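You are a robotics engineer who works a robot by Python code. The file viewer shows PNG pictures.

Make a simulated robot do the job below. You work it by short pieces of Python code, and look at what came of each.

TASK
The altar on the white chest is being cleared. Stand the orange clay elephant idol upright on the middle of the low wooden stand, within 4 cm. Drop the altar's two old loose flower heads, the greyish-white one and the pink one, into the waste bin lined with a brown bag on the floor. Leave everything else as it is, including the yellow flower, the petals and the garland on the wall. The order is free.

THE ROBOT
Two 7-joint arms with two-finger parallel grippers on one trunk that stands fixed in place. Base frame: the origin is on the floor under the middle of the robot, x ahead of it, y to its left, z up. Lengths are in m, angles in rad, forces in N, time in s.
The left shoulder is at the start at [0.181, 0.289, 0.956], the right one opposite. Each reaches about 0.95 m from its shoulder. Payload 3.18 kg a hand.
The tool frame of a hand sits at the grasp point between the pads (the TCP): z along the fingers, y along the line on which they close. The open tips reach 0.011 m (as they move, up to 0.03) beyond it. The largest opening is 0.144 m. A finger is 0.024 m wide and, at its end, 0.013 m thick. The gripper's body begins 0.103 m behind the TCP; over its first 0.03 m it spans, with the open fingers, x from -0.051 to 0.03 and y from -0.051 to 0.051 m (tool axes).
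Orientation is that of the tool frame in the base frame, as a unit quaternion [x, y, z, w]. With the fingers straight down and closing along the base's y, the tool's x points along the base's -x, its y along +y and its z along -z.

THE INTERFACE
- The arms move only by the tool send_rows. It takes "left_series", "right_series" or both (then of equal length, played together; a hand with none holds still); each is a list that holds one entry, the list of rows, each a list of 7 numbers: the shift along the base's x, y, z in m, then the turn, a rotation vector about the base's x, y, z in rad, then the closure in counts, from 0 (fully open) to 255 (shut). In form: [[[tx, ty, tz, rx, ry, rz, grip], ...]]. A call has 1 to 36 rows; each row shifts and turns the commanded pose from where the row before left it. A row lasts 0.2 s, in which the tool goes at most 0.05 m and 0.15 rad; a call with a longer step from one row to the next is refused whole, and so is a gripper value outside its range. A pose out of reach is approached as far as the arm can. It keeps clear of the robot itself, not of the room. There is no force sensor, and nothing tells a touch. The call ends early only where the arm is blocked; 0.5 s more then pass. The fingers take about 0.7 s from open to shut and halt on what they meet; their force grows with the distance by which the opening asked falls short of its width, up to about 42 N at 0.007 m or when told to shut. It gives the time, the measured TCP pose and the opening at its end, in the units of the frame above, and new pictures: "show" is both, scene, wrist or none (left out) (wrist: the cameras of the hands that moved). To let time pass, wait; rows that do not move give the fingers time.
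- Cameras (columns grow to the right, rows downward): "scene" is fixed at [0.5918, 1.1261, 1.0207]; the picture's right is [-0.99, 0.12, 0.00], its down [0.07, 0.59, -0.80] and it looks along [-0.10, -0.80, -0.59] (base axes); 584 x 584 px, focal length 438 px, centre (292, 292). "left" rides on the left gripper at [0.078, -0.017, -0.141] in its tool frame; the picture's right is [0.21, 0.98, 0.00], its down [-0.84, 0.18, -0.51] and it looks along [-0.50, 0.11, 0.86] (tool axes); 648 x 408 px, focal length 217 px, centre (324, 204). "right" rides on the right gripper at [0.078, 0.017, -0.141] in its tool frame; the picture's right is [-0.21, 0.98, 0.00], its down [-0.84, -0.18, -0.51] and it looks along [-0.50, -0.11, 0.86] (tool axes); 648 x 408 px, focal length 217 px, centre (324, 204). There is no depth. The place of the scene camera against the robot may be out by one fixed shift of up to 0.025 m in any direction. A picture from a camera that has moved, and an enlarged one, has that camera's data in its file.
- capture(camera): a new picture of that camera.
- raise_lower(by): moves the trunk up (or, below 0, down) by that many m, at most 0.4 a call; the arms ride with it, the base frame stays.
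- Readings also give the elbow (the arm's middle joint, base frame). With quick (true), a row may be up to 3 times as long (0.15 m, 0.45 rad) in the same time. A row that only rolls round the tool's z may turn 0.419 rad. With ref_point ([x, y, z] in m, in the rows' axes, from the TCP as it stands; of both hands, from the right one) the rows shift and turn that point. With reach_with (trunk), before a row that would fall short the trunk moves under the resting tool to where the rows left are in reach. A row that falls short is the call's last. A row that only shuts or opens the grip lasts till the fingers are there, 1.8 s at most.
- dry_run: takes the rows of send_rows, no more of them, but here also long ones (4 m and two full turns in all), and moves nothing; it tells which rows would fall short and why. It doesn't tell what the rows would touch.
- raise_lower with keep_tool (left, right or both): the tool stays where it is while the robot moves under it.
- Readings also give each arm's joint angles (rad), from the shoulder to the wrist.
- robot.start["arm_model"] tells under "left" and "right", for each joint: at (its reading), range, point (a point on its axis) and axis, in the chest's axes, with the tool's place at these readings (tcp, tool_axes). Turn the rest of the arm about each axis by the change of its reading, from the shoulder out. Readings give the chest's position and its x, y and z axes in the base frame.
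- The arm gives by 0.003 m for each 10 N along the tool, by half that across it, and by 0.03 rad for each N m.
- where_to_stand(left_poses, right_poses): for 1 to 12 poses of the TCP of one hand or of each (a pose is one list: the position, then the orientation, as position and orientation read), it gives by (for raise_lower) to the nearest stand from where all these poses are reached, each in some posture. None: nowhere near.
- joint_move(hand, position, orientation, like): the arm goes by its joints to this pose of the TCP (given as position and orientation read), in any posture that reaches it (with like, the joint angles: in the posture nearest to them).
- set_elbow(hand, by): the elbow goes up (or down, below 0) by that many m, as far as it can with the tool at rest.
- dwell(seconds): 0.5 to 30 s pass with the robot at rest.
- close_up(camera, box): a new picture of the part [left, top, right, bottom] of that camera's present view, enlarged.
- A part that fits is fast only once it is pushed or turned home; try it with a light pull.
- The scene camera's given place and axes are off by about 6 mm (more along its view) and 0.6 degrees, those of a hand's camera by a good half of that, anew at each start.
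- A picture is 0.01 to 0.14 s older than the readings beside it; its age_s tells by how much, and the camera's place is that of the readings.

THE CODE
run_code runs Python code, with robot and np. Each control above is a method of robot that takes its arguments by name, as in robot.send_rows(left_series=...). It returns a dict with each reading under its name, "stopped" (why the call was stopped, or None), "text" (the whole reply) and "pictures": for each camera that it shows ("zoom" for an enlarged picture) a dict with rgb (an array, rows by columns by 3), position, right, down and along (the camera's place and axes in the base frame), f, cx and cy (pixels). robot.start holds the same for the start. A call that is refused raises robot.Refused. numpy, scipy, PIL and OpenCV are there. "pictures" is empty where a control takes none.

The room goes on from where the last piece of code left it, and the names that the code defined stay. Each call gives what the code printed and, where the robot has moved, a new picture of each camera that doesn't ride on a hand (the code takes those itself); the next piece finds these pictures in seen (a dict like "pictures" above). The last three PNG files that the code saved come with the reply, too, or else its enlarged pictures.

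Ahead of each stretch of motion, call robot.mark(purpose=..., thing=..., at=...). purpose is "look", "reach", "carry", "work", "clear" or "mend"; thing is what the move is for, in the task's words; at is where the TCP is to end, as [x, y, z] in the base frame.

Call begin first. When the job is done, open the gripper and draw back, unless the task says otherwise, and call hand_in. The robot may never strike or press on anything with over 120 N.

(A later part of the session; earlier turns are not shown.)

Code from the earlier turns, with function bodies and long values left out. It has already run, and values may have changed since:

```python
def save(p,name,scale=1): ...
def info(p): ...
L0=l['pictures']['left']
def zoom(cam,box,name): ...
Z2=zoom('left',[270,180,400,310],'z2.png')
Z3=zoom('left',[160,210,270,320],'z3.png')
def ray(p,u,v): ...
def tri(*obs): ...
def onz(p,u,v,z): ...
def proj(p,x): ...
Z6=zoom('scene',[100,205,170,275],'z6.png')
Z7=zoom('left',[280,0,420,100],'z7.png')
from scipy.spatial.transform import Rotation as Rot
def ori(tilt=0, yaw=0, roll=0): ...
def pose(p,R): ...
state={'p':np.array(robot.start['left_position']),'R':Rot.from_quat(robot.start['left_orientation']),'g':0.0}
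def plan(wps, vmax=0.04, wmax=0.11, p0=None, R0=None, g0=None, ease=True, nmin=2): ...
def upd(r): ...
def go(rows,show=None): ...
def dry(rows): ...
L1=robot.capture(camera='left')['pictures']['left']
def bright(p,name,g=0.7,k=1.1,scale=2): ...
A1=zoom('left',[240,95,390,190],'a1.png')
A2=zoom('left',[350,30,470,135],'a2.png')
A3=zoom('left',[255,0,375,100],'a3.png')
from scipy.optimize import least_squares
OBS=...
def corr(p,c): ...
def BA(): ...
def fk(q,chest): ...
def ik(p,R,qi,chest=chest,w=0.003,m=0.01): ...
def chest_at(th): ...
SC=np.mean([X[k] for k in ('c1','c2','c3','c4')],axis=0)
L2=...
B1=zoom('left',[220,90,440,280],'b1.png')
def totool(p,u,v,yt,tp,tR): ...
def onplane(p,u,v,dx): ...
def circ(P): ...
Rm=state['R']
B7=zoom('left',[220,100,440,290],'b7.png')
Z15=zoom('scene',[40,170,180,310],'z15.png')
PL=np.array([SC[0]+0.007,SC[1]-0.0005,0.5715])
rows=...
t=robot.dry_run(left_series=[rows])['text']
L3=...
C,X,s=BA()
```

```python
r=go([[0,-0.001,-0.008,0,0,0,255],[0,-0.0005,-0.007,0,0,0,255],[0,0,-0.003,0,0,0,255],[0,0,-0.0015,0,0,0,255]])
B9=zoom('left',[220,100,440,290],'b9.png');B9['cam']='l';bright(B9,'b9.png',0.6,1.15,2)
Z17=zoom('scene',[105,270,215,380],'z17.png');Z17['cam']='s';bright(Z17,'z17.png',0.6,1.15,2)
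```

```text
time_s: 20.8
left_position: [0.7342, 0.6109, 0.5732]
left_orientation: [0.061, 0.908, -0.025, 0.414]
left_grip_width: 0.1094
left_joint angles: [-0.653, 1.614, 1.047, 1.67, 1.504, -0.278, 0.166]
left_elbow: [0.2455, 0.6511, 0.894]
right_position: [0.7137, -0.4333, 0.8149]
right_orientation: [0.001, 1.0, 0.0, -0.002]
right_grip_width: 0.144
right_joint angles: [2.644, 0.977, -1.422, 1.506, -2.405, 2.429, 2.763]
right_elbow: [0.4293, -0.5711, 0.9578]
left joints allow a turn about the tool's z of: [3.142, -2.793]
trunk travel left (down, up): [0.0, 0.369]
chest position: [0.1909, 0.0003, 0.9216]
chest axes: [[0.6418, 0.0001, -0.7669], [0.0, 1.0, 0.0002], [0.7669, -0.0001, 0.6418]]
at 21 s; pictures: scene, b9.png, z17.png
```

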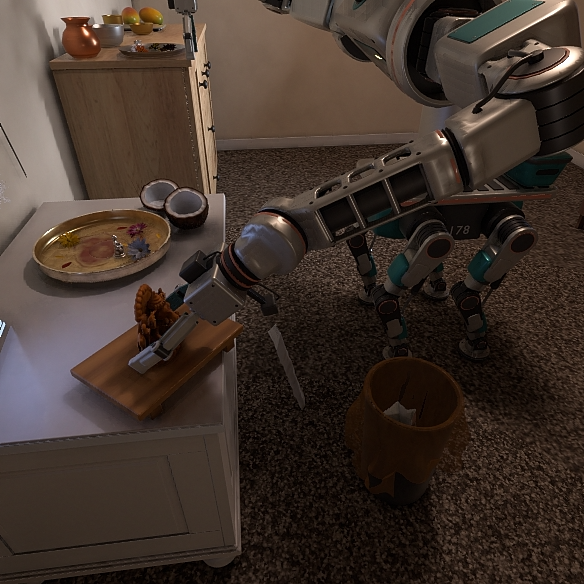

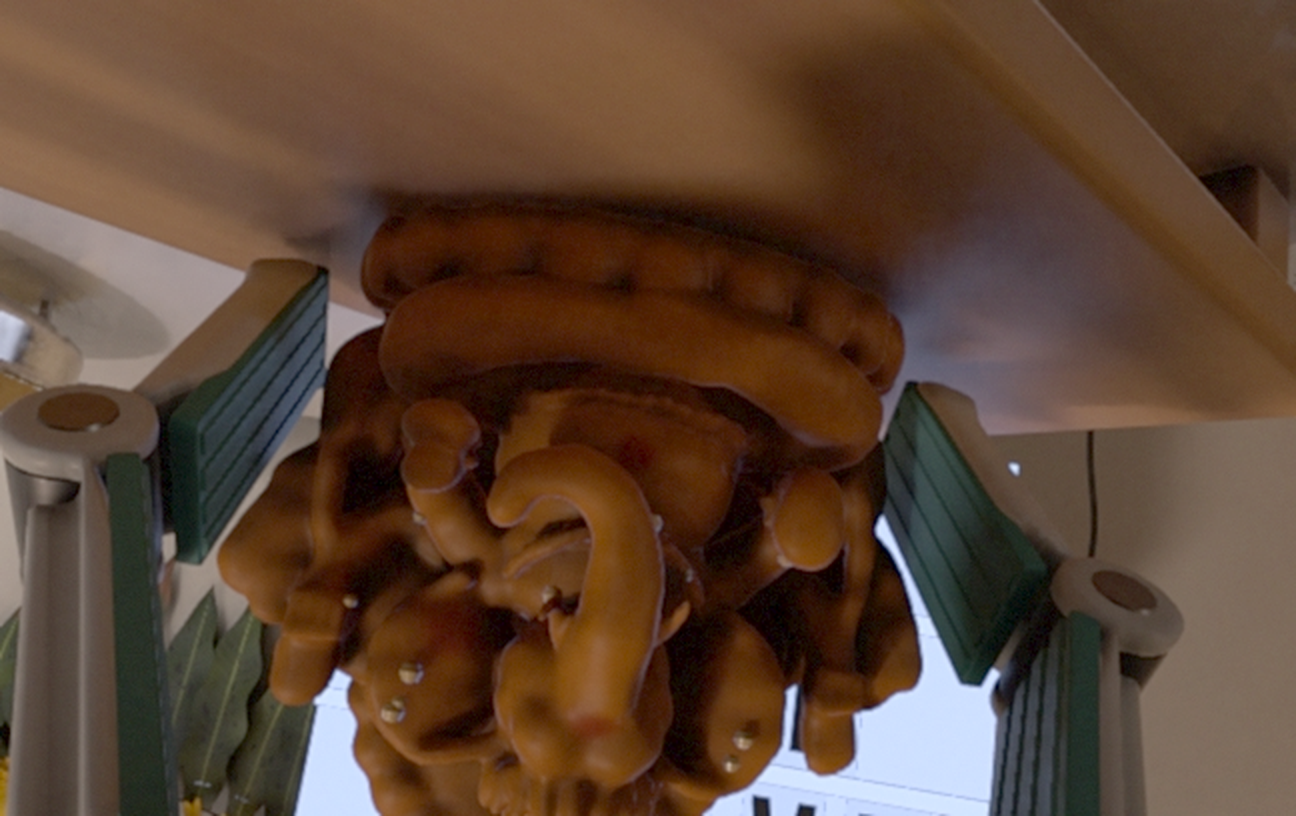

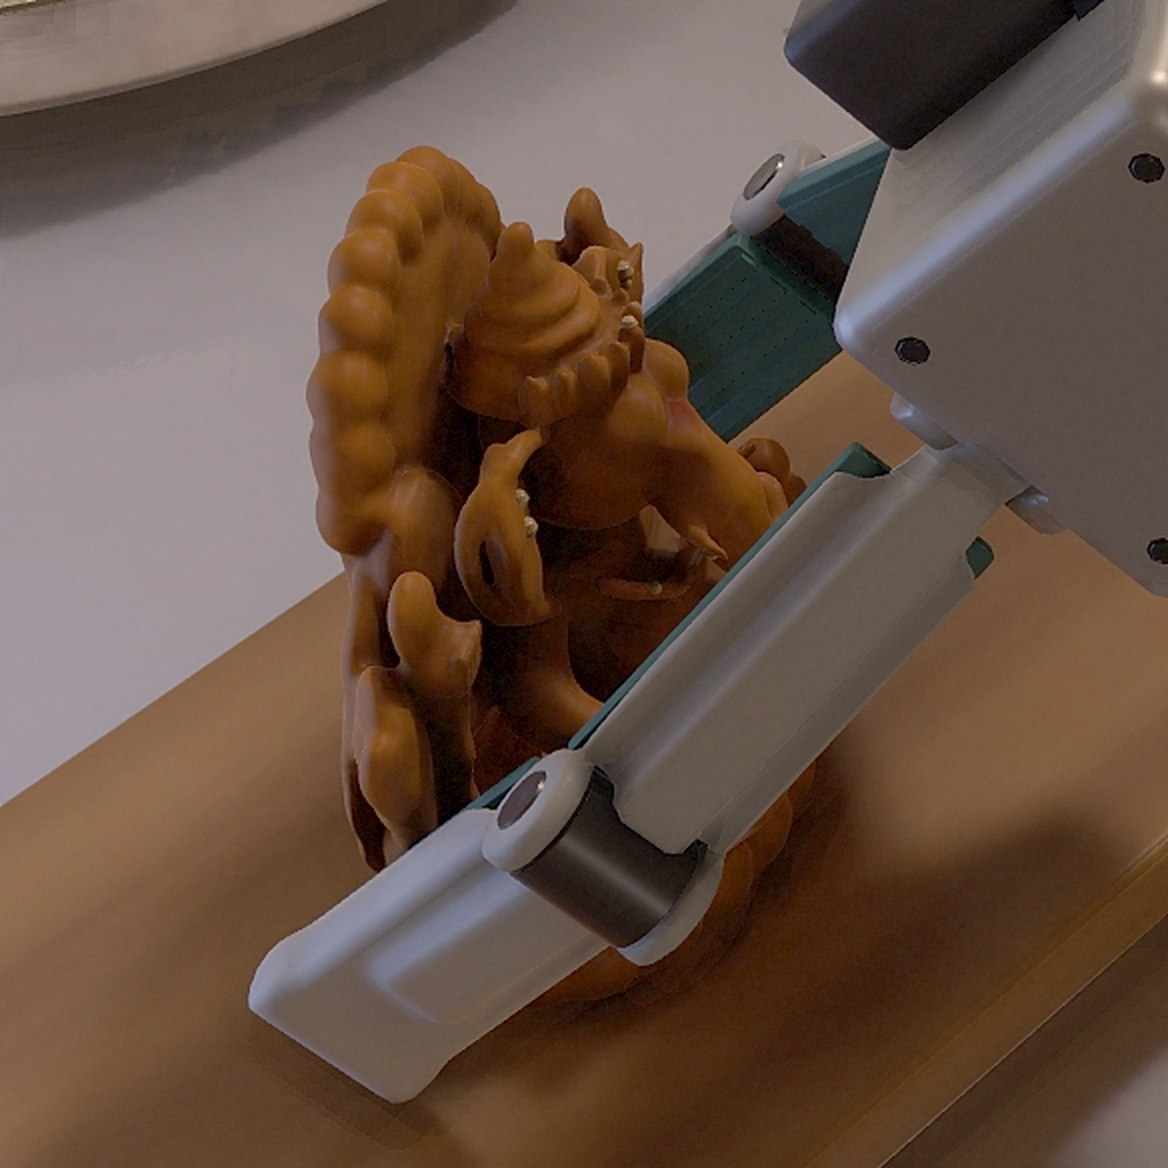

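```python
robot.mark(purpose='clear',thing='orange clay elephant idol',at=[0.66,0.62,0.64])
r=go([[0,0,0,0,0,0,15]])
B10=zoom('left',[220,100,440,290],'b10.png');bright(B10,'b10.png',0.6,1.15,2)
Z18=zoom('scene',[112,225,162,275],'z18.png');Z18['cam']='s';bright(Z18,'z18.png',0.6,1.15,1)
a2=corr(A2,C);z6=corr(Z6,C);z3=corr(Z3,C);a3=corr(A3,C)
print('center',tri((z6,338,376),(z3,317,152)),tri((z6,338,376),(a2,285,130)))
for z in (0.533,0.54,0.55): print(z,'calyx',onz(a2,271,120,z),'stem',onz(a2,250,96,z),'e1',onz(a2,381,59,z),'e2',onz(a2,228,206,z))
for n,a,b in [('-x tip',(425,402),(381,59)),('-x tip b',(413,330),(381,59)),('+x tip',(226,392),(243,258)),('+x tip b',(229,323),(228,206)),('top',(314,266),(228,206)),('top b',(314,266),(247,230)),('top2',(379,276),(247,230))]:
    x,e=tri((z6,*a),(a2,*b));print(n,x,np.linalg.norm(e[0]).round(4))
```

```text
time_s: 21.6
left_position: [0.7327, 0.6123, 0.57]
left_orientation: [0.061, 0.908, -0.025, 0.414]
left_grip_width: 0.1351
left_joint angles: [-0.656, 1.618, 1.042, 1.667, 1.497, -0.267, 0.169]
left_elbow: [0.2476, 0.6508, 0.8956]
right_position: [0.714, -0.4332, 0.8145]
right_orientation: [0.001, 1.0, 0.0, -0.003]
right_grip_width: 0.1434
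right_joint angles: [2.646, 0.977, -1.422, 1.506, -2.405, 2.429, 2.763]
right_elbow: [0.4293, -0.5711, 0.9578]
left joints allow a turn about the tool's z of: [3.142, -2.793]
trunk travel left (down, up): [0.0, 0.369]
chest position: [0.1913, 0.0004, 0.9214]
chest axes: [[0.641, 0.0, -0.7675], [0.0, 1.0, 0.0], [0.7675, 0.0, 0.641]]
center (array([0.8098, 0.3012, 0.5442]), [array([ 0.0002, -0.0001,  0.0002]), array([-0.0002,  0.0001, -0.0002])]) (array([0.8114, 0.292 , 0.5382]), [array([-0.0008,  0.    , -0.0004]), array([ 0.0008, -0.    ,  0.0004])])
0.533 calyx [0.8117 0.2887 0.533 ] stem [0.8073 0.2806 0.533 ] e1 [0.7913 0.308  0.533 ] e2 [0.8377 0.2881 0.533 ]
0.54 calyx [0.8078 0.2866 0.54  ] stem [0.8036 0.2787 0.54  ] e1 [0.7881 0.3054 0.54  ] e2 [0.8331 0.2861 0.54  ]
0.55 calyx [0.8024 0.2836 0.55  ] stem [0.7983 0.2761 0.55  ] e1 [0.7835 0.3016 0.55  ] e2 [0.8266 0.2831 0.55  ]
-x tip [0.7887 0.3061 0.538 ] 0.0002
-x tip b [0.7857 0.3006 0.5542] 0.0038
+x tip [0.8424 0.2968 0.5407] 0.004
+x tip b [0.8338 0.2842 0.5483] 0.0051
top [0.8163 0.2788 0.5641] 0.0009
top b [0.8162 0.2848 0.5684] 0.0029
top2 [0.8071 0.2841 0.5686] 0.0103
at 22 s; pictures: scene, b10.png, z18.png
```

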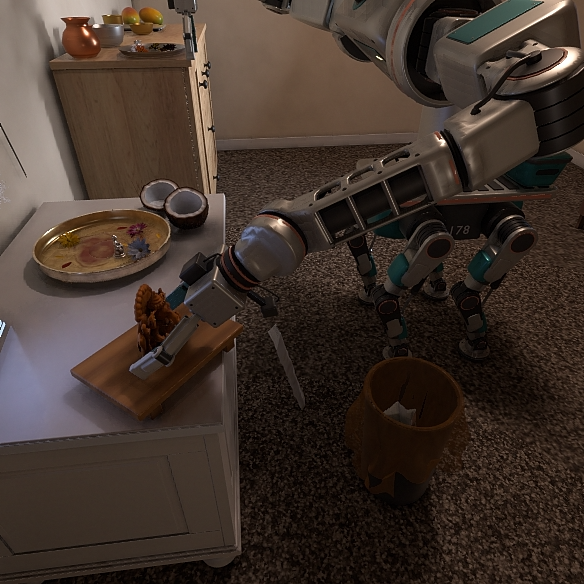

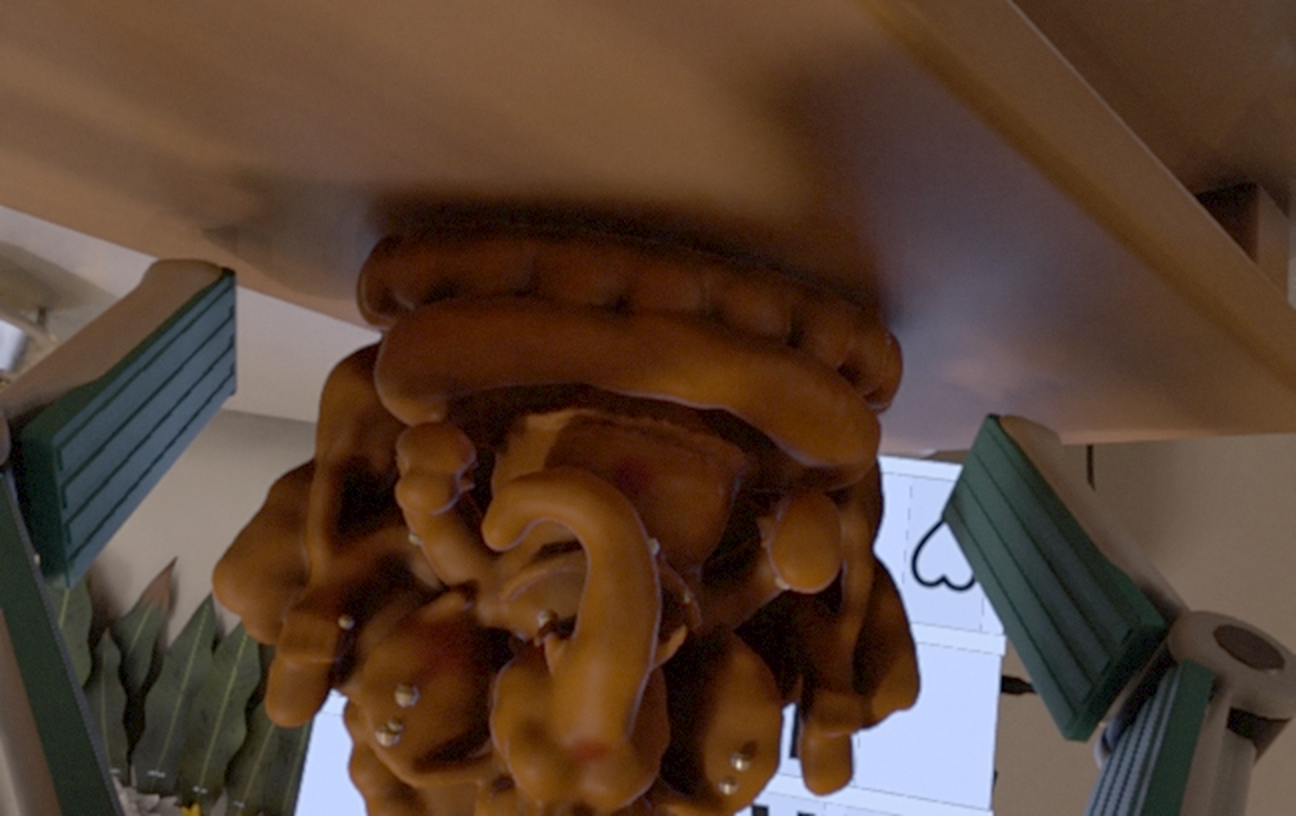

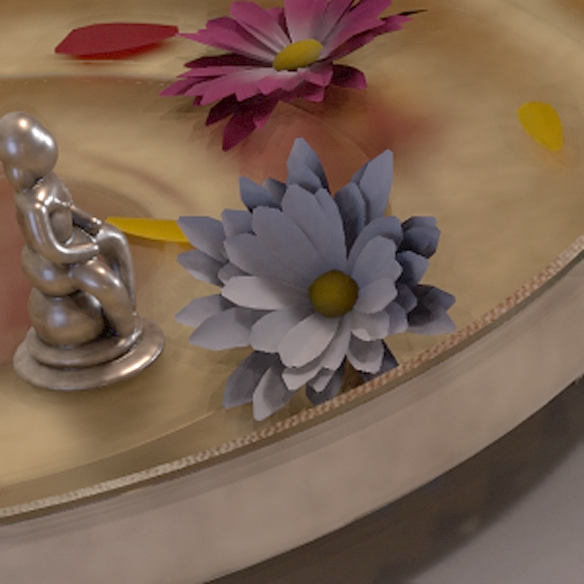

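```python
chest=(np.array(r['chest position']),np.array(r['chest axes']));qn=np.array(r['left_joint angles'])
def cnt(w): return float(round(255*(1-w/0.1438)))
qi=np.array([-0.7,2.45,1.28,1.45,1.6,-1.1,0.7])
for t in (10,15,20,25):
    q,e=ik(np.array([0.808,0.299,0.558]),ori(t,-20),qi,chest,m=0.02);print('grey',t,q,round(e,4))
for t,y in [(25,-75),(30,-80),(35,-80),(35,-85),(40,-85),(40,-90),(45,-90)]:
    R_=ori(t,y);q,e=ik(np.array([0.836,0.19,0.537])-0.028*R_.apply([0,0,1]),R_,qi,chest,m=0.02);print('pink',t,y,q,round(e,4))
for uv in [(342,437),(735,563),(495,307),(487,668),(565,667),(350,403),(710,424),(405,590),(668,638),(387,348)]:
    print(uv,onz(a3,uv[0]/2,uv[1]/2,0.54))
Rf=ori(20,-20);tzf=Rf.apply([0,0,1])
GF=np.array([0.816,0.297,0.535])-0.029*tzf;print(GF)
p0=state['p'];tz=state['R'].apply([0,0,1])
pre=GF-0.085*tzf
rows=plan([(p0-0.05*tz,state['R'],15),(p0-0.105*tz,state['R'],15),((0.655,0.51,0.69),ori(38,-12),50),((0.735,0.37,0.68),ori(25,-18),cnt(0.075)),(pre,Rf,cnt(0.075))],vmax=0.04)
print(len(rows),robot.dry_run(left_series=[rows+plan([(GF,Rf,cnt(0.075))],p0=pre,R0=Rf,g0=cnt(0.075))])['text'])
print(np.round(np.c_[p0+np.cumsum(np.array(rows)[:,:3],0),np.array(rows)[:,6]],3))
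```

```text
grey 10 [-0.6799  2.4449  1.2582  1.4165  1.9302 -1.3105  0.7519] 0.0
grey 15 [-0.6855  2.3887  1.2596  1.5045  1.8151 -1.2086  0.7779] 0.0
grey 20 [-0.6998  2.3357  1.2654  1.5831  1.6901 -1.1136  0.8113] 0.0
grey 25 [-0.7251  2.2855  1.2787  1.6526  1.5541 -1.0265  0.8528] 0.0
pink 25 -75 [-0.9144  2.5426  1.6205  1.2023  2.1053 -1.314  -0.424 ] 0.0
pink 30 -80 [-0.9775  2.5356  1.7134  1.1462  2.1775 -1.341  -0.6033] 0.0
pink 35 -80 [-1.0333  2.5106  1.7796  1.1406  2.2151 -1.3128 -0.6858] 0.0
pink 35 -85 [-0.982   2.5454  1.6987  1.0531  2.3332 -1.3527 -0.8123] 0.0
pink 40 -85 [-1.0858  2.5432  1.8737  1.0264  2.3202 -1.4048 -0.8541] 0.0
pink 40 -90 [-0.9393  2.5456  1.5712  0.9784  2.5627 -1.3374 -1.037 ] 0.007
pink 45 -90 [-0.9634  2.5456  1.5713  0.9253  2.6775 -1.3463 -1.1337] 0.0064
(342, 437) [0.8309 0.1643 0.54  ]
(735, 563) [0.8343 0.2172 0.54  ]
(495, 307) [0.8109 0.1832 0.54  ]
(487, 668) [0.8585 0.1848 0.54  ]
(565, 667) [0.8554 0.196  0.54  ]
(350, 403) [0.8264 0.1654 0.54  ]
(710, 424) [0.8177 0.2109 0.54  ]
(405, 590) [0.8497 0.1728 0.54  ]
(668, 638) [0.8472 0.2099 0.54  ]
(387, 348) [0.8187 0.1701 0.54  ]
[0.8067 0.3004 0.5623]
14 every row is in reach
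[[  0.723   0.614   0.579  15.   ]
 [  0.701   0.616   0.598  15.   ]
 [  0.666   0.621   0.624  15.   ]
 [  0.654   0.619   0.647  19.   ]
 [  0.654   0.588   0.669  30.   ]
 [  0.655   0.543   0.685  41.   ]
 [  0.656   0.503   0.69   54.   ]
 [  0.667   0.468   0.689  71.   ]
 [  0.688   0.433   0.687  88.   ]
 [  0.713   0.4     0.684 106.   ]
 [  0.736   0.368   0.68  122.   ]
 [  0.756   0.34    0.666 122.   ]
 [  0.772   0.319   0.65  122.   ]
 [  0.779   0.31    0.642 122.   ]]
at 22 s; pictures: scene
```

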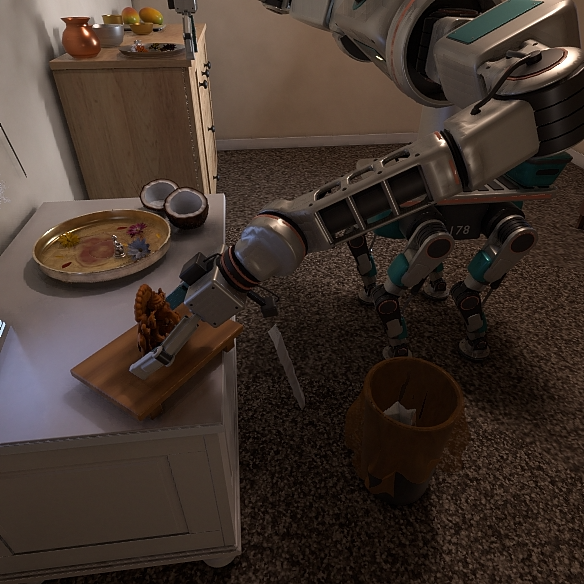

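```python
R0_=state['R']
robot.mark(purpose='clear',thing='orange clay elephant idol',at=(p0-0.105*tz).tolist())
ra=plan([(p0-0.105*tz,R0_,15)],vmax=0.045)
r=go(ra)
robot.mark(purpose='reach',thing='greyish-white flower head',at=GF.tolist())
rows=plan([((0.655,0.51,0.685),ori(38,-12),50),((0.735,0.37,0.68),ori(25,-18),cnt(0.075)),(pre,Rf,cnt(0.075))],vmax=0.042)
t=robot.dry_run(left_series=[rows])['text'];print(len(rows),t)
if 'every row' in t:
    r=go(rows)
    L4=robot.capture(camera='left')['pictures']['left'];L4['cam']='l';bright(L4,'l4.png',0.7,1.1,2)
    u,v=proj(L4,(0.815,0.297,0.545))
    D1=zoom('left',[int(u-90),int(v-55),int(u+90),int(v+58)],'d1.png');D1['cam']='l';bright(D1,'d1.png',0.7,1.1,2)
    Z19=zoom('scene',[55,150,275,430],'z19.png');Z19['cam']='s';bright(Z19,'z19.png',0.7,1.1,2)
```

```text
time_s: 23.4
left_position: [0.6549, 0.6212, 0.637]
left_orientation: [0.061, 0.908, -0.025, 0.414]
left_grip_width: 0.1351
left_joint angles: [-0.616, 1.326, 1.178, 1.899, 1.62, -0.52, 0.079]
left_elbow: [0.1441, 0.6498, 0.8971]
right_position: [0.7138, -0.433, 0.8146]
right_orientation: [0.0, 1.0, 0.0, -0.003]
right_grip_width: 0.1434
right_joint angles: [2.601, 0.974, -1.41, 1.503, -2.409, 2.419, 2.768]
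right_elbow: [0.4268, -0.5725, 0.9586]
left joints allow a turn about the tool's z of: [2.967, -2.967]
trunk travel left (down, up): [0.0, 0.369]
chest position: [0.1881, -0.0001, 0.9299]
chest axes: [[0.6583, 0.0001, -0.7528], [0.0, 1.0, 0.0], [0.7528, 0.0, 0.6583]]
11 every row is in reach
time_s: 26.1
left_position: [0.7781, 0.3122, 0.6439]
left_orientation: [0.17, 0.97, -0.031, 0.169]
left_grip_width: 0.0751
left_joint angles: [-0.597, 2.211, 1.379, 1.749, 1.817, -1.34, 0.887]
left_elbow: [0.446, 0.5589, 0.9209]
right_position: [0.7138, -0.4334, 0.8147]
right_orientation: [0.001, 1.0, 0.0, -0.002]
right_grip_width: 0.1434
right_joint angles: [2.656, 0.977, -1.421, 1.506, -2.409, 2.438, 2.758]
right_elbow: [0.4268, -0.5731, 0.9555]
left joints allow a turn about the tool's z of: [3.84, -2.094]
trunk travel left (down, up): [0.0, 0.369]
chest position: [0.1912, 0.0001, 0.9219]
chest axes: [[0.6357, 0.0, -0.7719], [0.0001, 1.0, 0.0001], [0.7719, -0.0001, 0.6357]]
at 26 s; pictures: scene, l4.png, d1.png, z19.png
```

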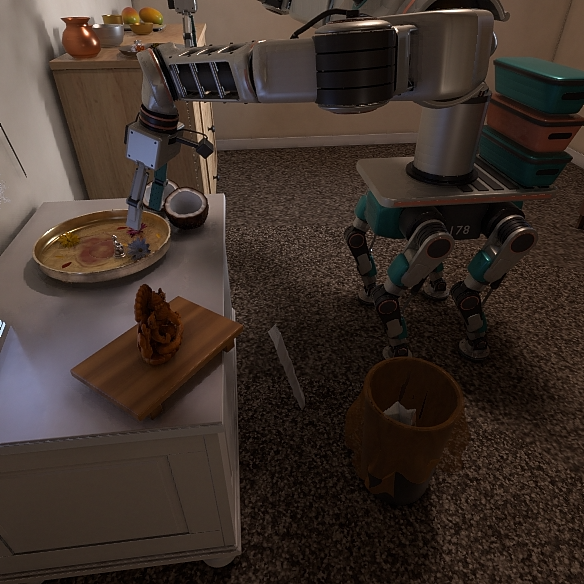

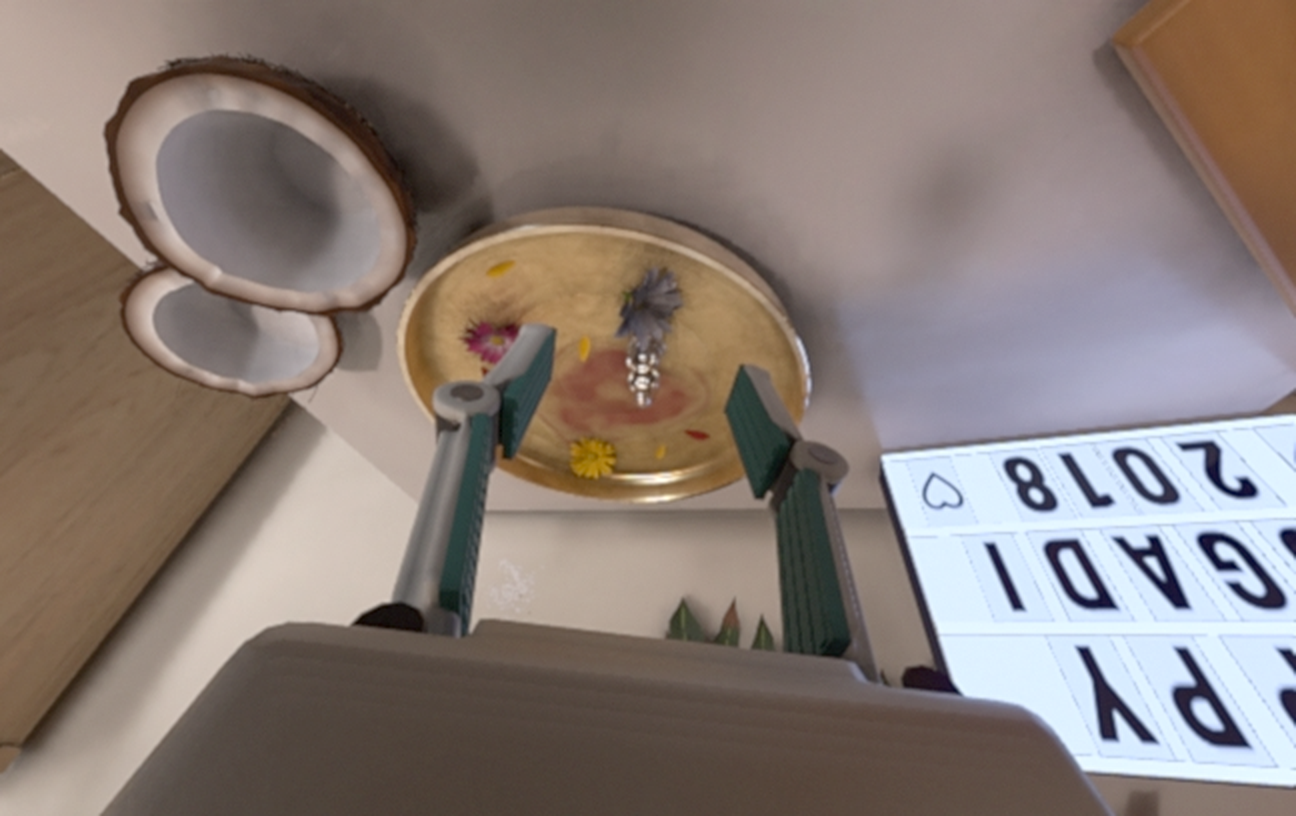

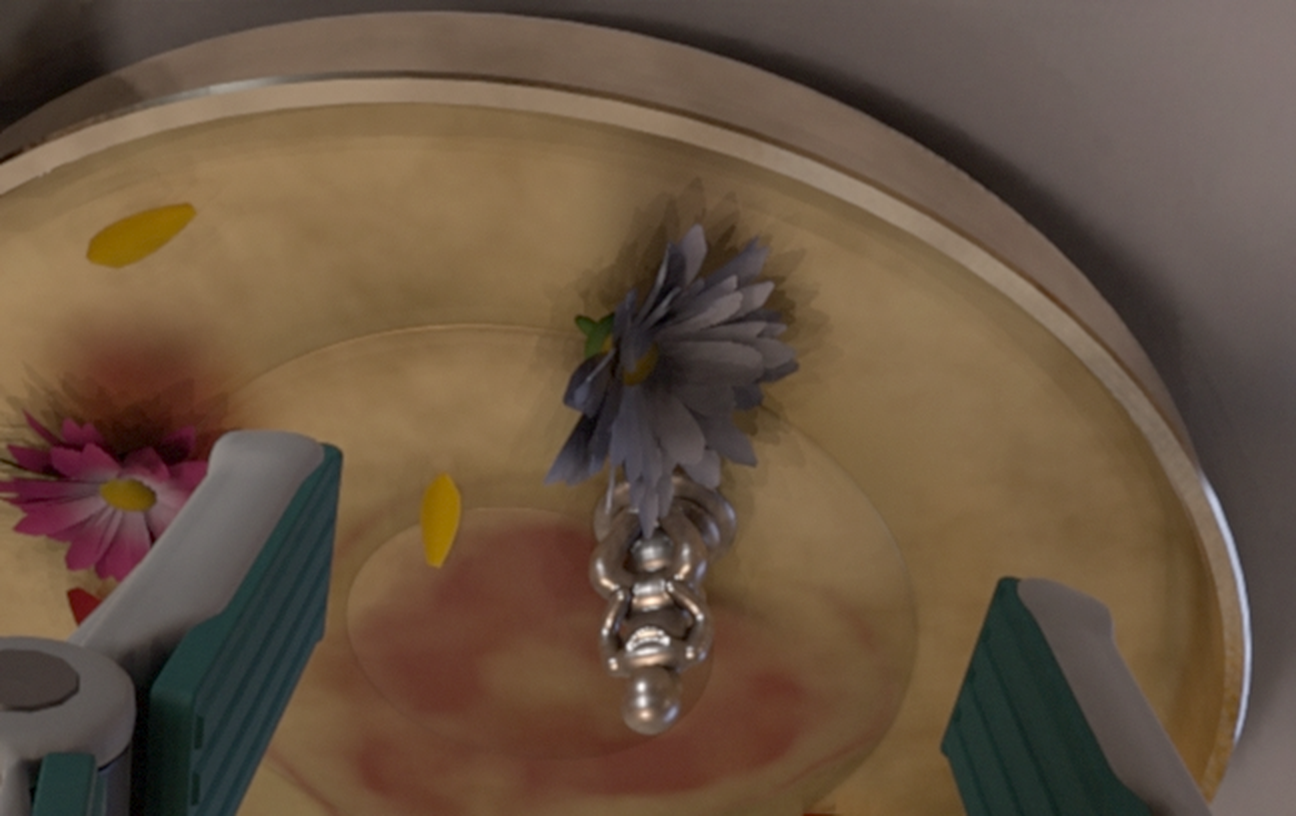

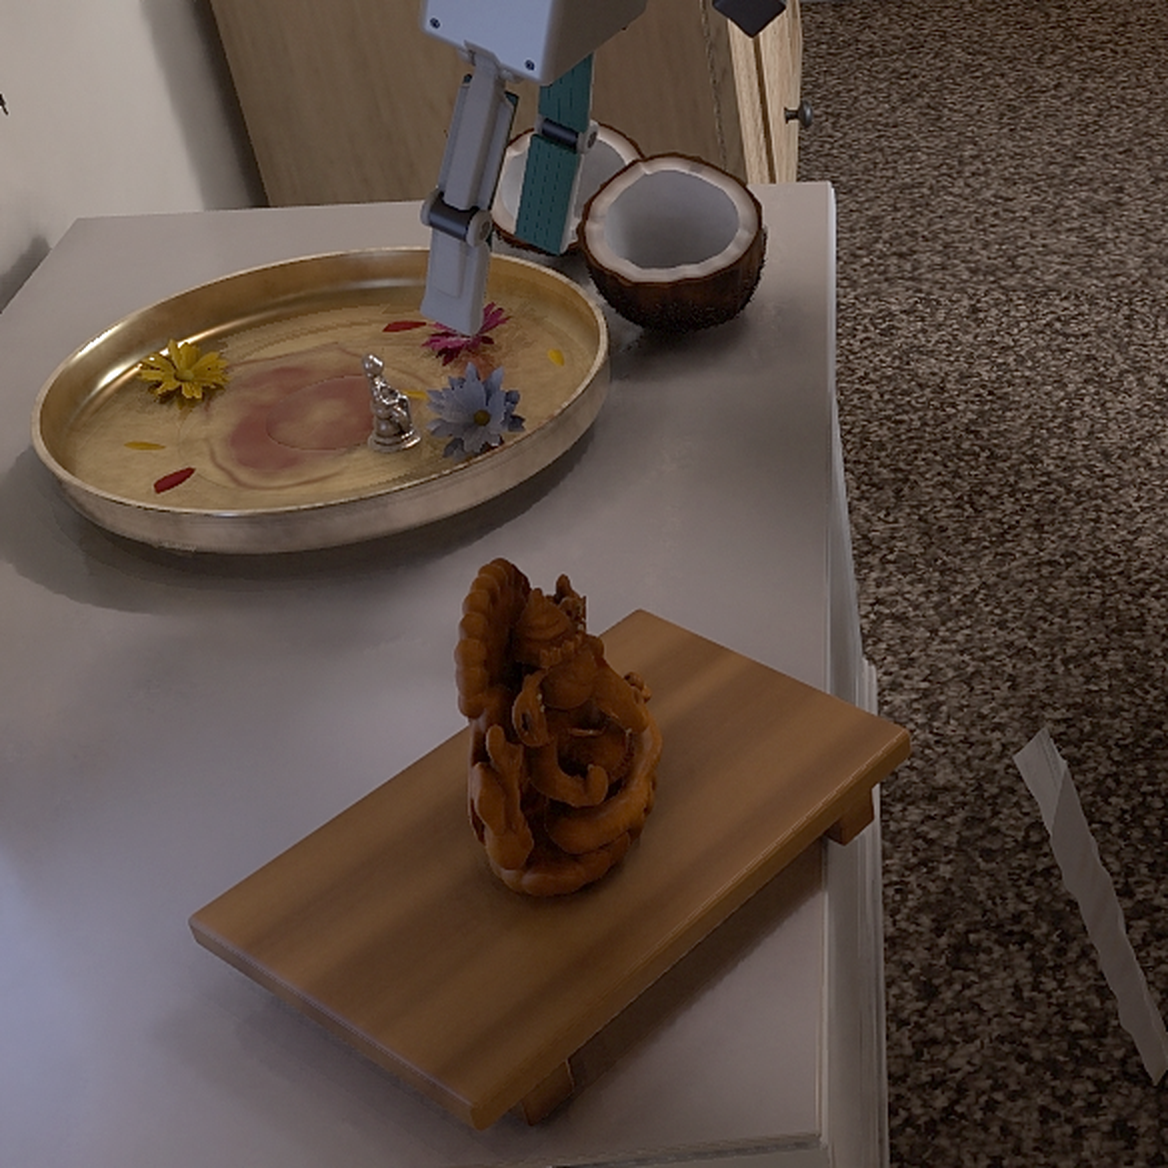

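```python
OBS['silver'].append((D1,326,350));OBS['pink'].append((D1,64,247));OBS['yel3'].append((D1,70,117.5));OBS['yel2'].append((D1,220,260));OBS['c1'].append((L4,557,21))
OBS['stem']=[(D1,289,160),(A2,249,96)]
C,X,s=BA();print(C,s.cost)
for n in ('silver','pink','yel3','yel2','red2','stem','c1'): print(n,X[n],[np.round(proj(corr(p,C),X[n])-[u,w],1) for p,u,w in OBS[n]])
d1=corr(D1,C);a2=corr(A2,C);z6=corr(Z6,C);z19=corr(Z19,C)
tp,tR=state['p'],state['R']
for n,uv,y in [('L tip near',(342,452),-1),('L tip far',(324,640),-1),('R tip near',(1000,579),1),('R tip far',(942,750),1)]:
    print(n,totool(d1,uv[0]/2,uv[1]/2,y*0.03755,tp,tR))
print('scene tip L', totool(z19,518/2,236/2,-0.03755,tp,tR),totool(z19,561/2,254/2,-0.03755,tp,tR))
for n,a,b in [('top',(314,266),(548,482)),('+x',(226,392),(648,532)),('-x',(425,402),(757,238)),('-x2',(413,330),(698,226)),('bottom',(285,466),(756,465)),('center',(338,376),(640,365))]:
    x,e=tri((z6,*a),(d1,b[0]/2,b[1]/2));print(n,x,np.linalg.norm(e[0]).round(4),'rel',Rf.inv().apply(x-GF))
x=onz(d1,399,183,0.53);print('low petal',x,Rf.inv().apply(x-GF));print('stem',Rf.inv().apply(X['stem']-GF))
```

```text
{'s': array([ 0.004 ,  0.0018, -0.0007,  0.009 ,  0.0044, -0.0084]), 'l': array([-0.0089,  0.0018, -0.0041,  0.0048,  0.002 ,  0.0031]), 'r': array([-0.0001, -0.0008,  0.0006, -0.0013, -0.001 ,  0.0021])} 23.11298710921687
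silver [0.858  0.2833 0.5724] [array([0.1, 0.2]), array([-3.7, -2.5]), array([0.7, 0.3]), array([ 0.2, -0.3]), array([-1.2,  0.6])]
pink [0.8331 0.1839 0.5358] [array([0.1, 0.1]), array([0.3, 0.9]), array([-0.3,  0.2])]
yel3 [0.784  0.2058 0.5294] [array([-0.2,  0.2]), array([ 0.6, -0.7]), array([ 0.3, -0.3])]
yel2 [0.8506 0.2393 0.5284] [array([-0.5, -1.1]), array([ 0.9, -1.1]), array([0. , 0.4]), array([-0.1, -0.8])]
red2 [0.8741 0.1585 0.5284] [array([-0.2,  0.5]), array([2. , 1.2])]
stem [0.8074 0.2755 0.5296] [array([-0.3, -0.8]), array([0. , 0.7])]
c1 [0.7124 0.4731 0.5475] [array([-0.2,  0.2]), array([-2.3,  0.5]), array([-0.2, -1.8]), array([0.6, 0.7])]
L tip near [ 0.0371 -0.0376 -0.049 ]
L tip far [ 0.0226 -0.0376 -0.0476]
R tip near [-0.0012  0.0376  0.0474]
R tip far [-0.0282  0.0375  0.0468]
scene tip L [-0.0079 -0.0375  0.0148] [ 0.0148 -0.0375  0.0142]
top [0.813  0.2736 0.5652] 0.0001 rel [-0.0151 -0.023   0.0024]
+x [0.8421 0.2834 0.5389] 0.0047 rel [-0.0288 -0.0039  0.0354]
-x [0.7848 0.3093 0.5449] 0.0011 rel [0.0281 0.0009 0.0083]
-x2 [0.781  0.3016 0.5578] 0.005 rel [ 0.0245 -0.0077 -0.0042]
bottom [0.8289 0.3048 0.5317] 0.0089 rel [-0.0078  0.0117  0.0354]
center [0.8098 0.2869 0.5405] 0.0004 rel [ 0.0004 -0.0116  0.023 ]
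low petal [0.8206 0.3119 0.53  ] [0.0024 0.0156 0.0334]
stem [ 0.0025 -0.0231  0.0338]
at 26 s; pictures: none, as the robot has not moved
```

```python
OBS['c1'].pop()
C,X,s=BA();print(C,s.cost)
for n in ('silver','pink','yel3','yel2','red2','stem','c1'): print(n,X[n],[np.round(proj(corr(p,C),X[n])-[u,w],1) for p,u,w in OBS[n]])
d1=corr(D1,C);a2=corr(A2,C);z6=corr(Z6,C);z19=corr(Z19,C)
for n,uv,y in [('L tip near',(342,452),-1),('L tip far',(324,640),-1),('R tip near',(1000,579),1),('R tip far',(942,750),1)]:
    print(n,totool(d1,uv[0]/2,uv[1]/2,y*0.03755,tp,tR),totool(D1,uv[0]/2,uv[1]/2,y*0.03755,tp,tR))
print('scene tip L', totool(z19,518/2,236/2,-0.03755,tp,tR),totool(z19,561/2,254/2,-0.03755,tp,tR))
for n,a,b in [('top',(314,266),(548,482)),('+x',(226,392),(648,532)),('-x',(425,402),(757,238)),('center',(338,376),(640,365))]:
    x,e=tri((z6,*a),(d1,b[0]/2,b[1]/2));print(n,x,np.linalg.norm(e[0]).round(4),'rel',Rf.inv().apply(x-GF))
x=onz(d1,399,183,0.53);print('low petal',x,Rf.inv().apply(x-GF));print('stem',Rf.inv().apply(X['stem']-GF))
```

```text
{'s': array([ 0.0052,  0.0006, -0.0021,  0.0057,  0.0018, -0.011 ]), 'l': array([-0.0061,  0.0006, -0.0012,  0.001 ,  0.0013,  0.    ]), 'r': array([ 0.0002,  0.001 ,  0.001 , -0.0034, -0.001 ,  0.003 ])} 14.124433508553805
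silver [0.8602 0.2856 0.5706] [array([-0.3,  0.2]), array([-4.2, -0.9]), array([-0. , -0.8]), array([ 0.2, -0.2]), array([-0.6,  0.9])]
pink [0.8354 0.1863 0.5344] [array([-0. , -0.1]), array([ 0.2, -0. ]), array([0.1, 0.1])]
yel3 [0.7862 0.2081 0.5281] [array([-0.3,  0. ]), array([ 0.2, -1.4]), array([ 0.5, -0.3])]
yel2 [0.853  0.2416 0.5269] [array([-0.6, -1. ]), array([-0., -2.]), array([0. , 0.3]), array([ 0.4, -0.5])]
red2 [0.8767 0.1609 0.5266] [array([-0.1,  0.3]), array([1.2, 0.8])]
stem [0.8095 0.2776 0.5282] [array([-0.2, -0.6]), array([0. , 0.5])]
c1 [0.7129 0.4783 0.5489] [array([0.1, 0.3]), array([0.1, 2.3]), array([-0.1, -0.1])]
L tip near [ 0.0288 -0.0376 -0.0262] [ 0.0127 -0.0376  0.017 ]
L tip far [ 0.0112 -0.0376 -0.0244] [-0.0112 -0.0376  0.0194]
R tip near [0.0017 0.0376 0.0419] [0.0099 0.0376 0.0252]
R tip far [-0.024   0.0376  0.0411] [-0.0133  0.0376  0.0245]
scene tip L [-0.0096 -0.0375  0.0182] [ 0.0132 -0.0376  0.0175]
top [0.8149 0.2758 0.5637] 0.0001 rel [-0.0156 -0.0203  0.0042]
+x [0.8442 0.2854 0.5373] 0.0047 rel [-0.0294 -0.0012  0.0373]
-x [0.7867 0.3112 0.5434] 0.001 rel [0.0276 0.0033 0.0101]
center [0.8118 0.2889 0.5389] 0.0004 rel [-0.0002 -0.0091  0.0249]
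low petal [0.8214 0.314  0.53  ] [0.0024 0.0178 0.0334]
stem [ 0.0018 -0.0205  0.0355]
at 26 s; pictures: none, as the robot has not moved
```

```python
for k,ps in {'0':(L0,Z2,Z3,Z7),'1':(L1,A1,A2,A3),'2':(L2,B1),'3':(L3,),'4':(L4,D1)}.items():
    for p in ps: p['pid']=k
TIPS=[(D1,tp,tR,[(171,226,0.012,-0.03755),(162,320,-0.012,-0.03755),(500,289.5,0.012,0.03755),(471,375,-0.012,0.03755)]),
      (Z19,tp,tR,[(259,118,-0.012,-0.03755),(280.5,127,0.012,-0.03755)])]
def corr2(p,c,n):
    q=corr(p,c)
    if 'pid' in p and p['pid'] in n:
        x=n[p['pid']];Rr=Rot.from_rotvec(x[3:]);q['position']=q['position']+x[:3]
        for k in ('right','down','along'): q[k]=Rr.apply(q[k])
    return q
def BA2():
    names=list(OBS);X0=np.array([tri(*OBS[n])[0] for n in names]);pids=sorted({p['pid'] for n in names for p,_,_ in OBS[n] if 'pid' in p});m=len(pids)
    def unpack(v): return {'s':v[:6],'l':v[6:12],'r':v[12:18]},dict(zip(pids,v[20:20+6*m].reshape(-1,6))),v[20+6*m:].reshape(-1,3)
    def res(v):
        c,nn,X=unpack(v);r=[]
        for n,x in zip(names,X):
            for p,u,w in OBS[n]:
                sig=max(0.5,p['f']/ (437.5 if p['cam']=='s' else 217.1)*0.35)
                r+=list((proj(corr2(p,c,nn),x)-[u,w])/sig)
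        for p,tp_,tR_,pts in TIPS:
            for u,w,xx,yy in pts:
                r+=list((proj(corr(p,c),tp_+tR_.apply([xx*v[19],yy,v[18]]))-[u,w])/(1.5 if p['cam']=='l' else 2.0))
        r+=list(v[:3]/0.013)+list(v[3:6]/0.007)+list(v[6:9]/0.0025)+list(v[9:12]/0.005)+list(v[12:15]/0.0025)+list(v[15:18]/0.005)+[(v[19]-1)/0.05]
        for k in pids: r+=list(nn[k][:3]/0.0015)+list(nn[k][3:]/0.004)
        return np.array(r)
    s=least_squares(res,np.r_[np.zeros(18),0.02,1,np.zeros(6*m),X0.ravel()],loss='soft_l1',x_scale='jac')
    c,nn,X=unpack(s.x);return c,nn,dict(zip(names,X)),s
C,NN,X,s=BA2();print(C,NN,s.cost,'tip',s.x[18:20])
for n in ('silver','pink','yel3','yel2','red2','stem','c1','c2','c3','c4'): print(n,X[n],[np.round(proj(corr2(p,C,NN),X[n])-[u,w],1) for p,u,w in OBS[n]])
d1=corr2(D1,C,NN);z6=corr(Z6,C)
for n,a,b in [('top',(314,266),(548,482)),('+x',(226,392),(648,532)),('-x',(425,402),(757,238)),('center',(338,376),(640,365))]:
    x,e=tri((z6,*a),(d1,b[0]/2,b[1]/2));print(n,x,np.linalg.norm(e[0]).round(4),'rel',Rf.inv().apply(x-GF))
x=onz(d1,399,183,0.53);print('low petal',x,Rf.inv().apply(x-GF));print('stem',Rf.inv().apply(X['stem']-GF))
```

```text
{'s': array([ 0.0063,  0.0038, -0.0114,  0.0022,  0.0022, -0.0107]), 'l': array([ 0.0004, -0.001 , -0.0003, -0.0007,  0.0021,  0.0026]), 'r': array([ 0.0004, -0.0001,  0.0007, -0.0028, -0.0004,  0.006 ])} {'0': array([ 0.0004, -0.    ,  0.0003,  0.0013, -0.0009,  0.0007]), '1': array([ 0.0005, -0.0003,  0.0006, -0.0011, -0.002 , -0.001 ]), '2': array([ 0.0005, -0.0001,  0.0005, -0.0019, -0.0003,  0.0014]), '3': array([-0.0001, -0.0001, -0.0001, -0.0004,  0.0002,  0.0001]), '4': array([-0.0004, -0.0001,  0.0002,  0.0007,  0.0001, -0.0006])} 11.909268564775932 tip [0.023  0.9755]
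silver [0.8611 0.292  0.5685] [array([ 0.4, -0.2]), array([-2.5, -1.5]), array([-0. , -0.1]), array([ 0.1, -0.2]), array([-0.4,  0.9])]
pink [0.8366 0.1922 0.5314] [array([ 0.1, -0.2]), array([0. , 0.3]), array([-0. ,  0.3])]
yel3 [0.7872 0.2142 0.5251] [array([-0.2,  0.1]), array([ 0. , -0.9]), array([ 0.3, -0.3])]
yel2 [0.854  0.248  0.5245] [array([ 0. , -1.1]), array([-0.1, -1.2]), array([-0. ,  0.3]), array([ 0.3, -0.3])]
red2 [0.8782 0.1667 0.5237] [array([-0.1,  0.2]), array([0.8, 0.5])]
stem [0.8106 0.284  0.5255] [array([-0.2, -0.6]), array([0. , 0.5])]
c1 [0.7134 0.4849 0.5461] [array([0.7, 0.6]), array([-0.6,  1.8]), array([-0.,  0.])]
c2 [0.599  0.5789 0.5465] [array([0.6, 0.3]), array([-0.4,  0.9])]
c3 [0.7423 0.7463 0.5446] [array([-0.3, -0.2]), array([ 0.4, -0.6]), array([ 0., -0.])]
c4 [0.8563 0.6512 0.5441] [array([-0.1, -0.1]), array([ 0.1, -0.2])]
top [0.8159 0.2821 0.5612] 0.0 rel [-0.0137 -0.014   0.0061]
+x [0.8454 0.2918 0.5347] 0.0048 rel [-0.0275  0.0052  0.0393]
-x [0.7877 0.3178 0.5409] 0.0009 rel [0.0296 0.0098 0.0119]
center [0.8128 0.2954 0.5364] 0.0004 rel [ 0.0018 -0.0026  0.0269]
low petal [0.8207 0.3207 0.53  ] [0.0052 0.0239 0.0324]
stem [ 0.0038 -0.014   0.0377]
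at 26 s; pictures: none, as the robot has not moved
```

```python
GF2=GF+Rf.apply([0.002,0.005,0.004]);print(GF2)
robot.mark(purpose='reach',thing='greyish-white flower head',at=GF2.tolist())
rows=plan([(GF2,Rf,cnt(0.075))],vmax=0.025)
t=robot.dry_run(left_series=[rows])['text'];print(len(rows),t)
if 'every row' in t:
    r=go(rows)
    D2=zoom('left',[235,120,415,233],'d2.png');D2['cam']='l';bright(D2,'d2.png',0.7,1.1,2)
    Z20=zoom('scene',[95,200,185,290],'z20.png');Z20['cam']='s';bright(Z20,'z20.png',0.7,1.1,2)
```

```text
[0.8079 0.3053 0.5578]
6 every row is in reach
time_s: 27.9
left_position: [0.8102, 0.3039, 0.5581]
left_orientation: [0.17, 0.97, -0.032, 0.171]
left_grip_width: 0.0751
left_joint angles: [-0.77, 2.318, 1.377, 1.574, 1.677, -1.178, 0.801]
left_elbow: [0.4737, 0.5359, 0.8796]
right_position: [0.7135, -0.433, 0.8142]
right_orientation: [0.0, 1.0, 0.0, -0.002]
right_grip_width: 0.1434
right_joint angles: [2.651, 0.977, -1.421, 1.506, -2.409, 2.436, 2.759]
right_elbow: [0.4268, -0.5731, 0.9555]
left joints allow a turn about the tool's z of: [3.665, -2.094]
trunk travel left (down, up): [0.0, 0.369]
chest position: [0.1909, 0.001, 0.9213]
chest axes: [[0.6377, 0.0, -0.7703], [0.0, 1.0, 0.0], [0.7703, 0.0, 0.6377]]
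at 28 s; pictures: scene, d2.png, z20.png
```

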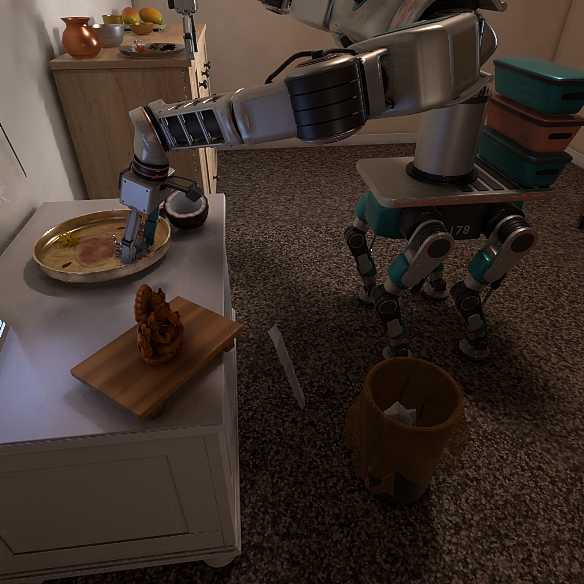

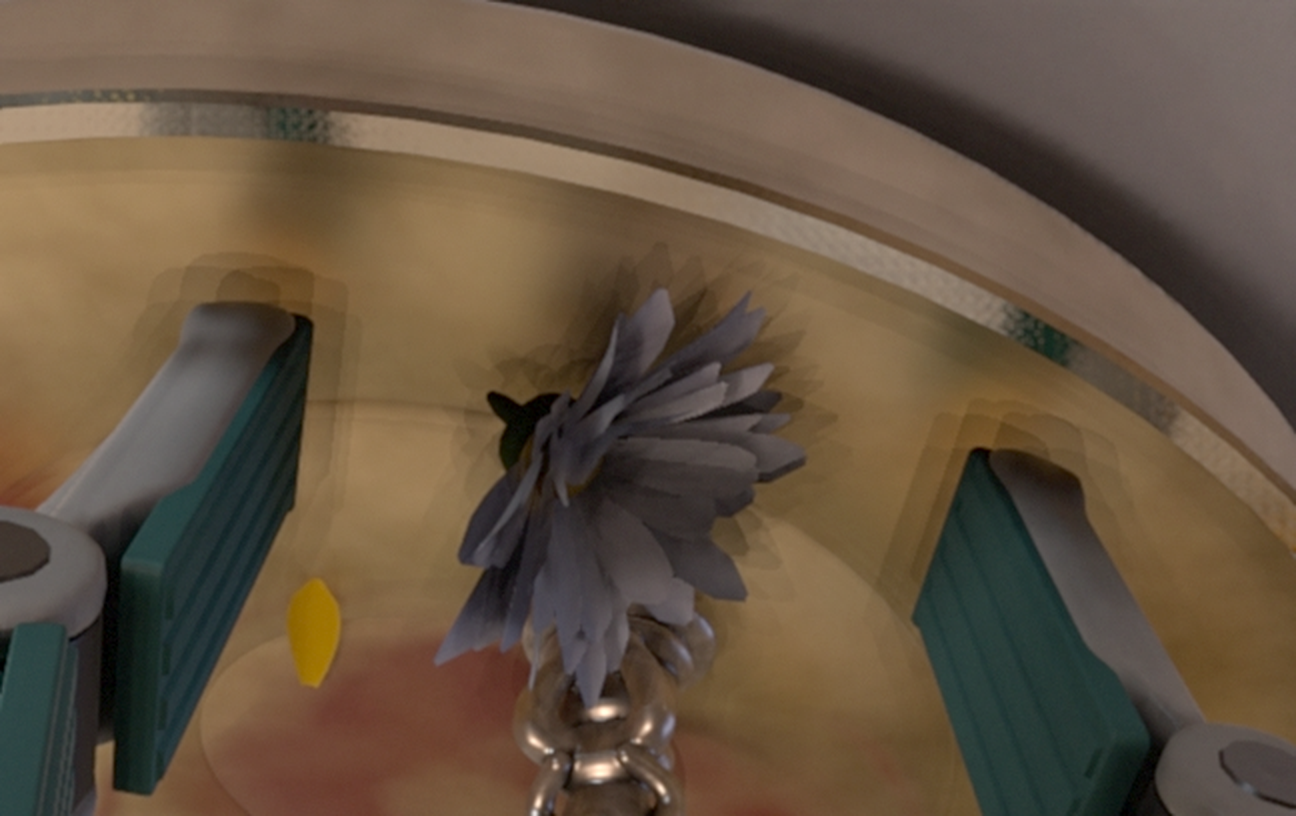

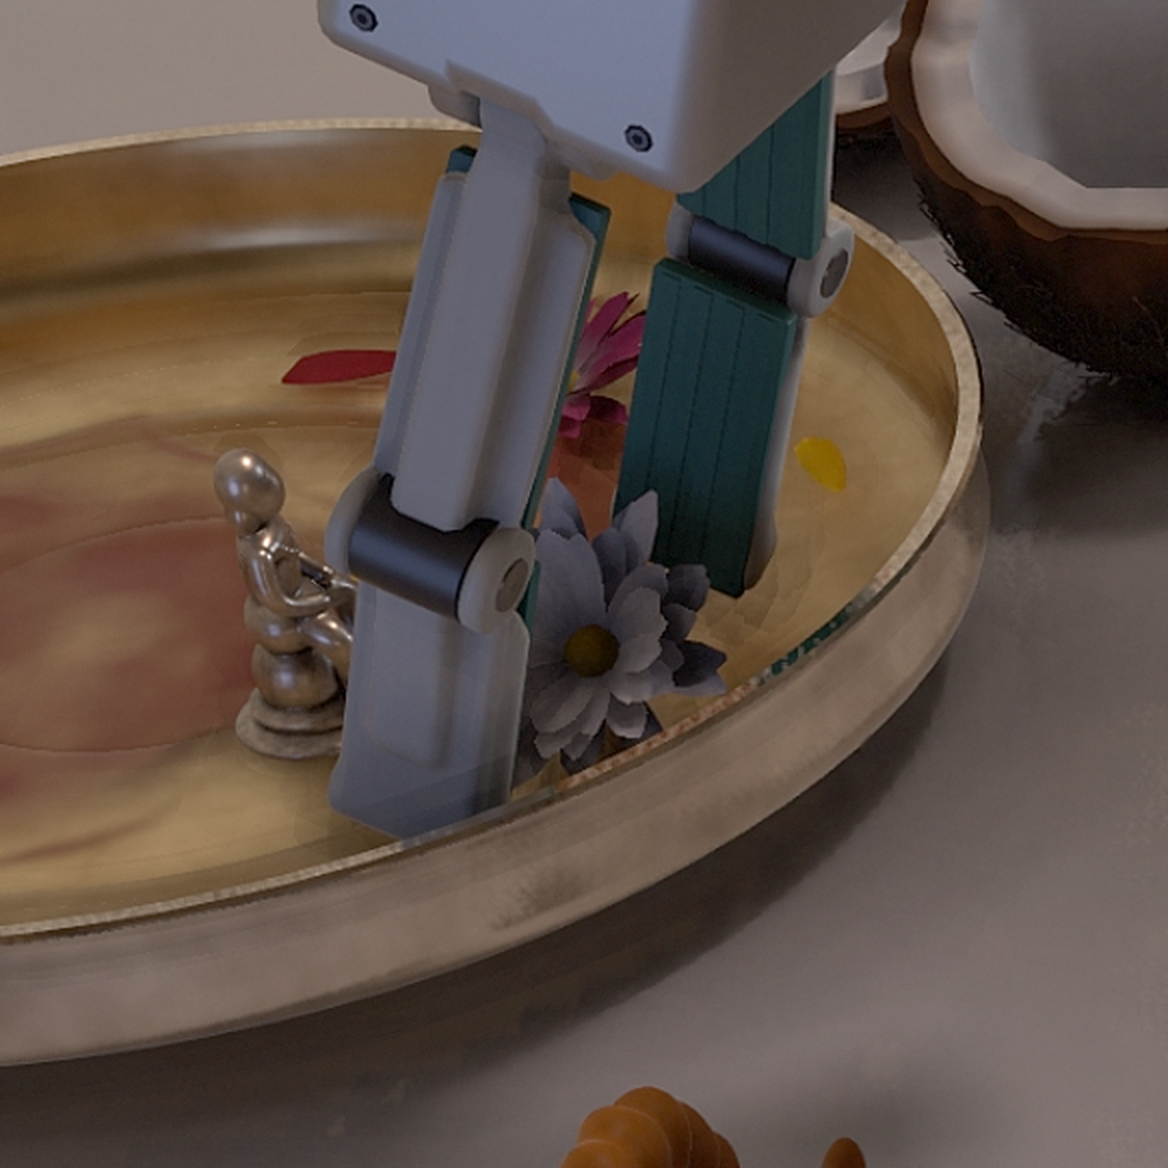

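```python
r=go([[0,0,0,0,0,0,cnt(0.045)],[0,0,0,0,0,0,255]])
D3=zoom('left',[235,120,415,233],'d3.png');D3['cam']='l';bright(D3,'d3.png',0.7,1.1,2)
Z21=zoom('scene',[95,200,185,290],'z21.png');bright(Z21,'z21.png',0.7,1.1,2)
```

```text
time_s: 29.4
left_position: [0.8094, 0.3028, 0.5589]
left_orientation: [0.17, 0.97, -0.031, 0.172]
left_grip_width: 0.0358
left_joint angles: [-0.768, 2.316, 1.377, 1.578, 1.674, -1.178, 0.805]
left_elbow: [0.4737, 0.5359, 0.8796]
right_position: [0.7135, -0.433, 0.8137]
right_orientation: [0.001, 1.0, 0.0, -0.003]
right_grip_width: 0.1434
right_joint angles: [2.651, 0.977, -1.421, 1.506, -2.409, 2.436, 2.759]
right_elbow: [0.4268, -0.5731, 0.9555]
left joints allow a turn about the tool's z of: [3.665, -2.094]
trunk travel left (down, up): [0.0, 0.369]
chest position: [0.1908, 0.0009, 0.9213]
chest axes: [[0.6377, 0.0001, -0.7703], [0.0, 1.0, 0.0001], [0.7703, -0.0001, 0.6377]]
at 29 s; pictures: scene, d3.png, z21.png
```

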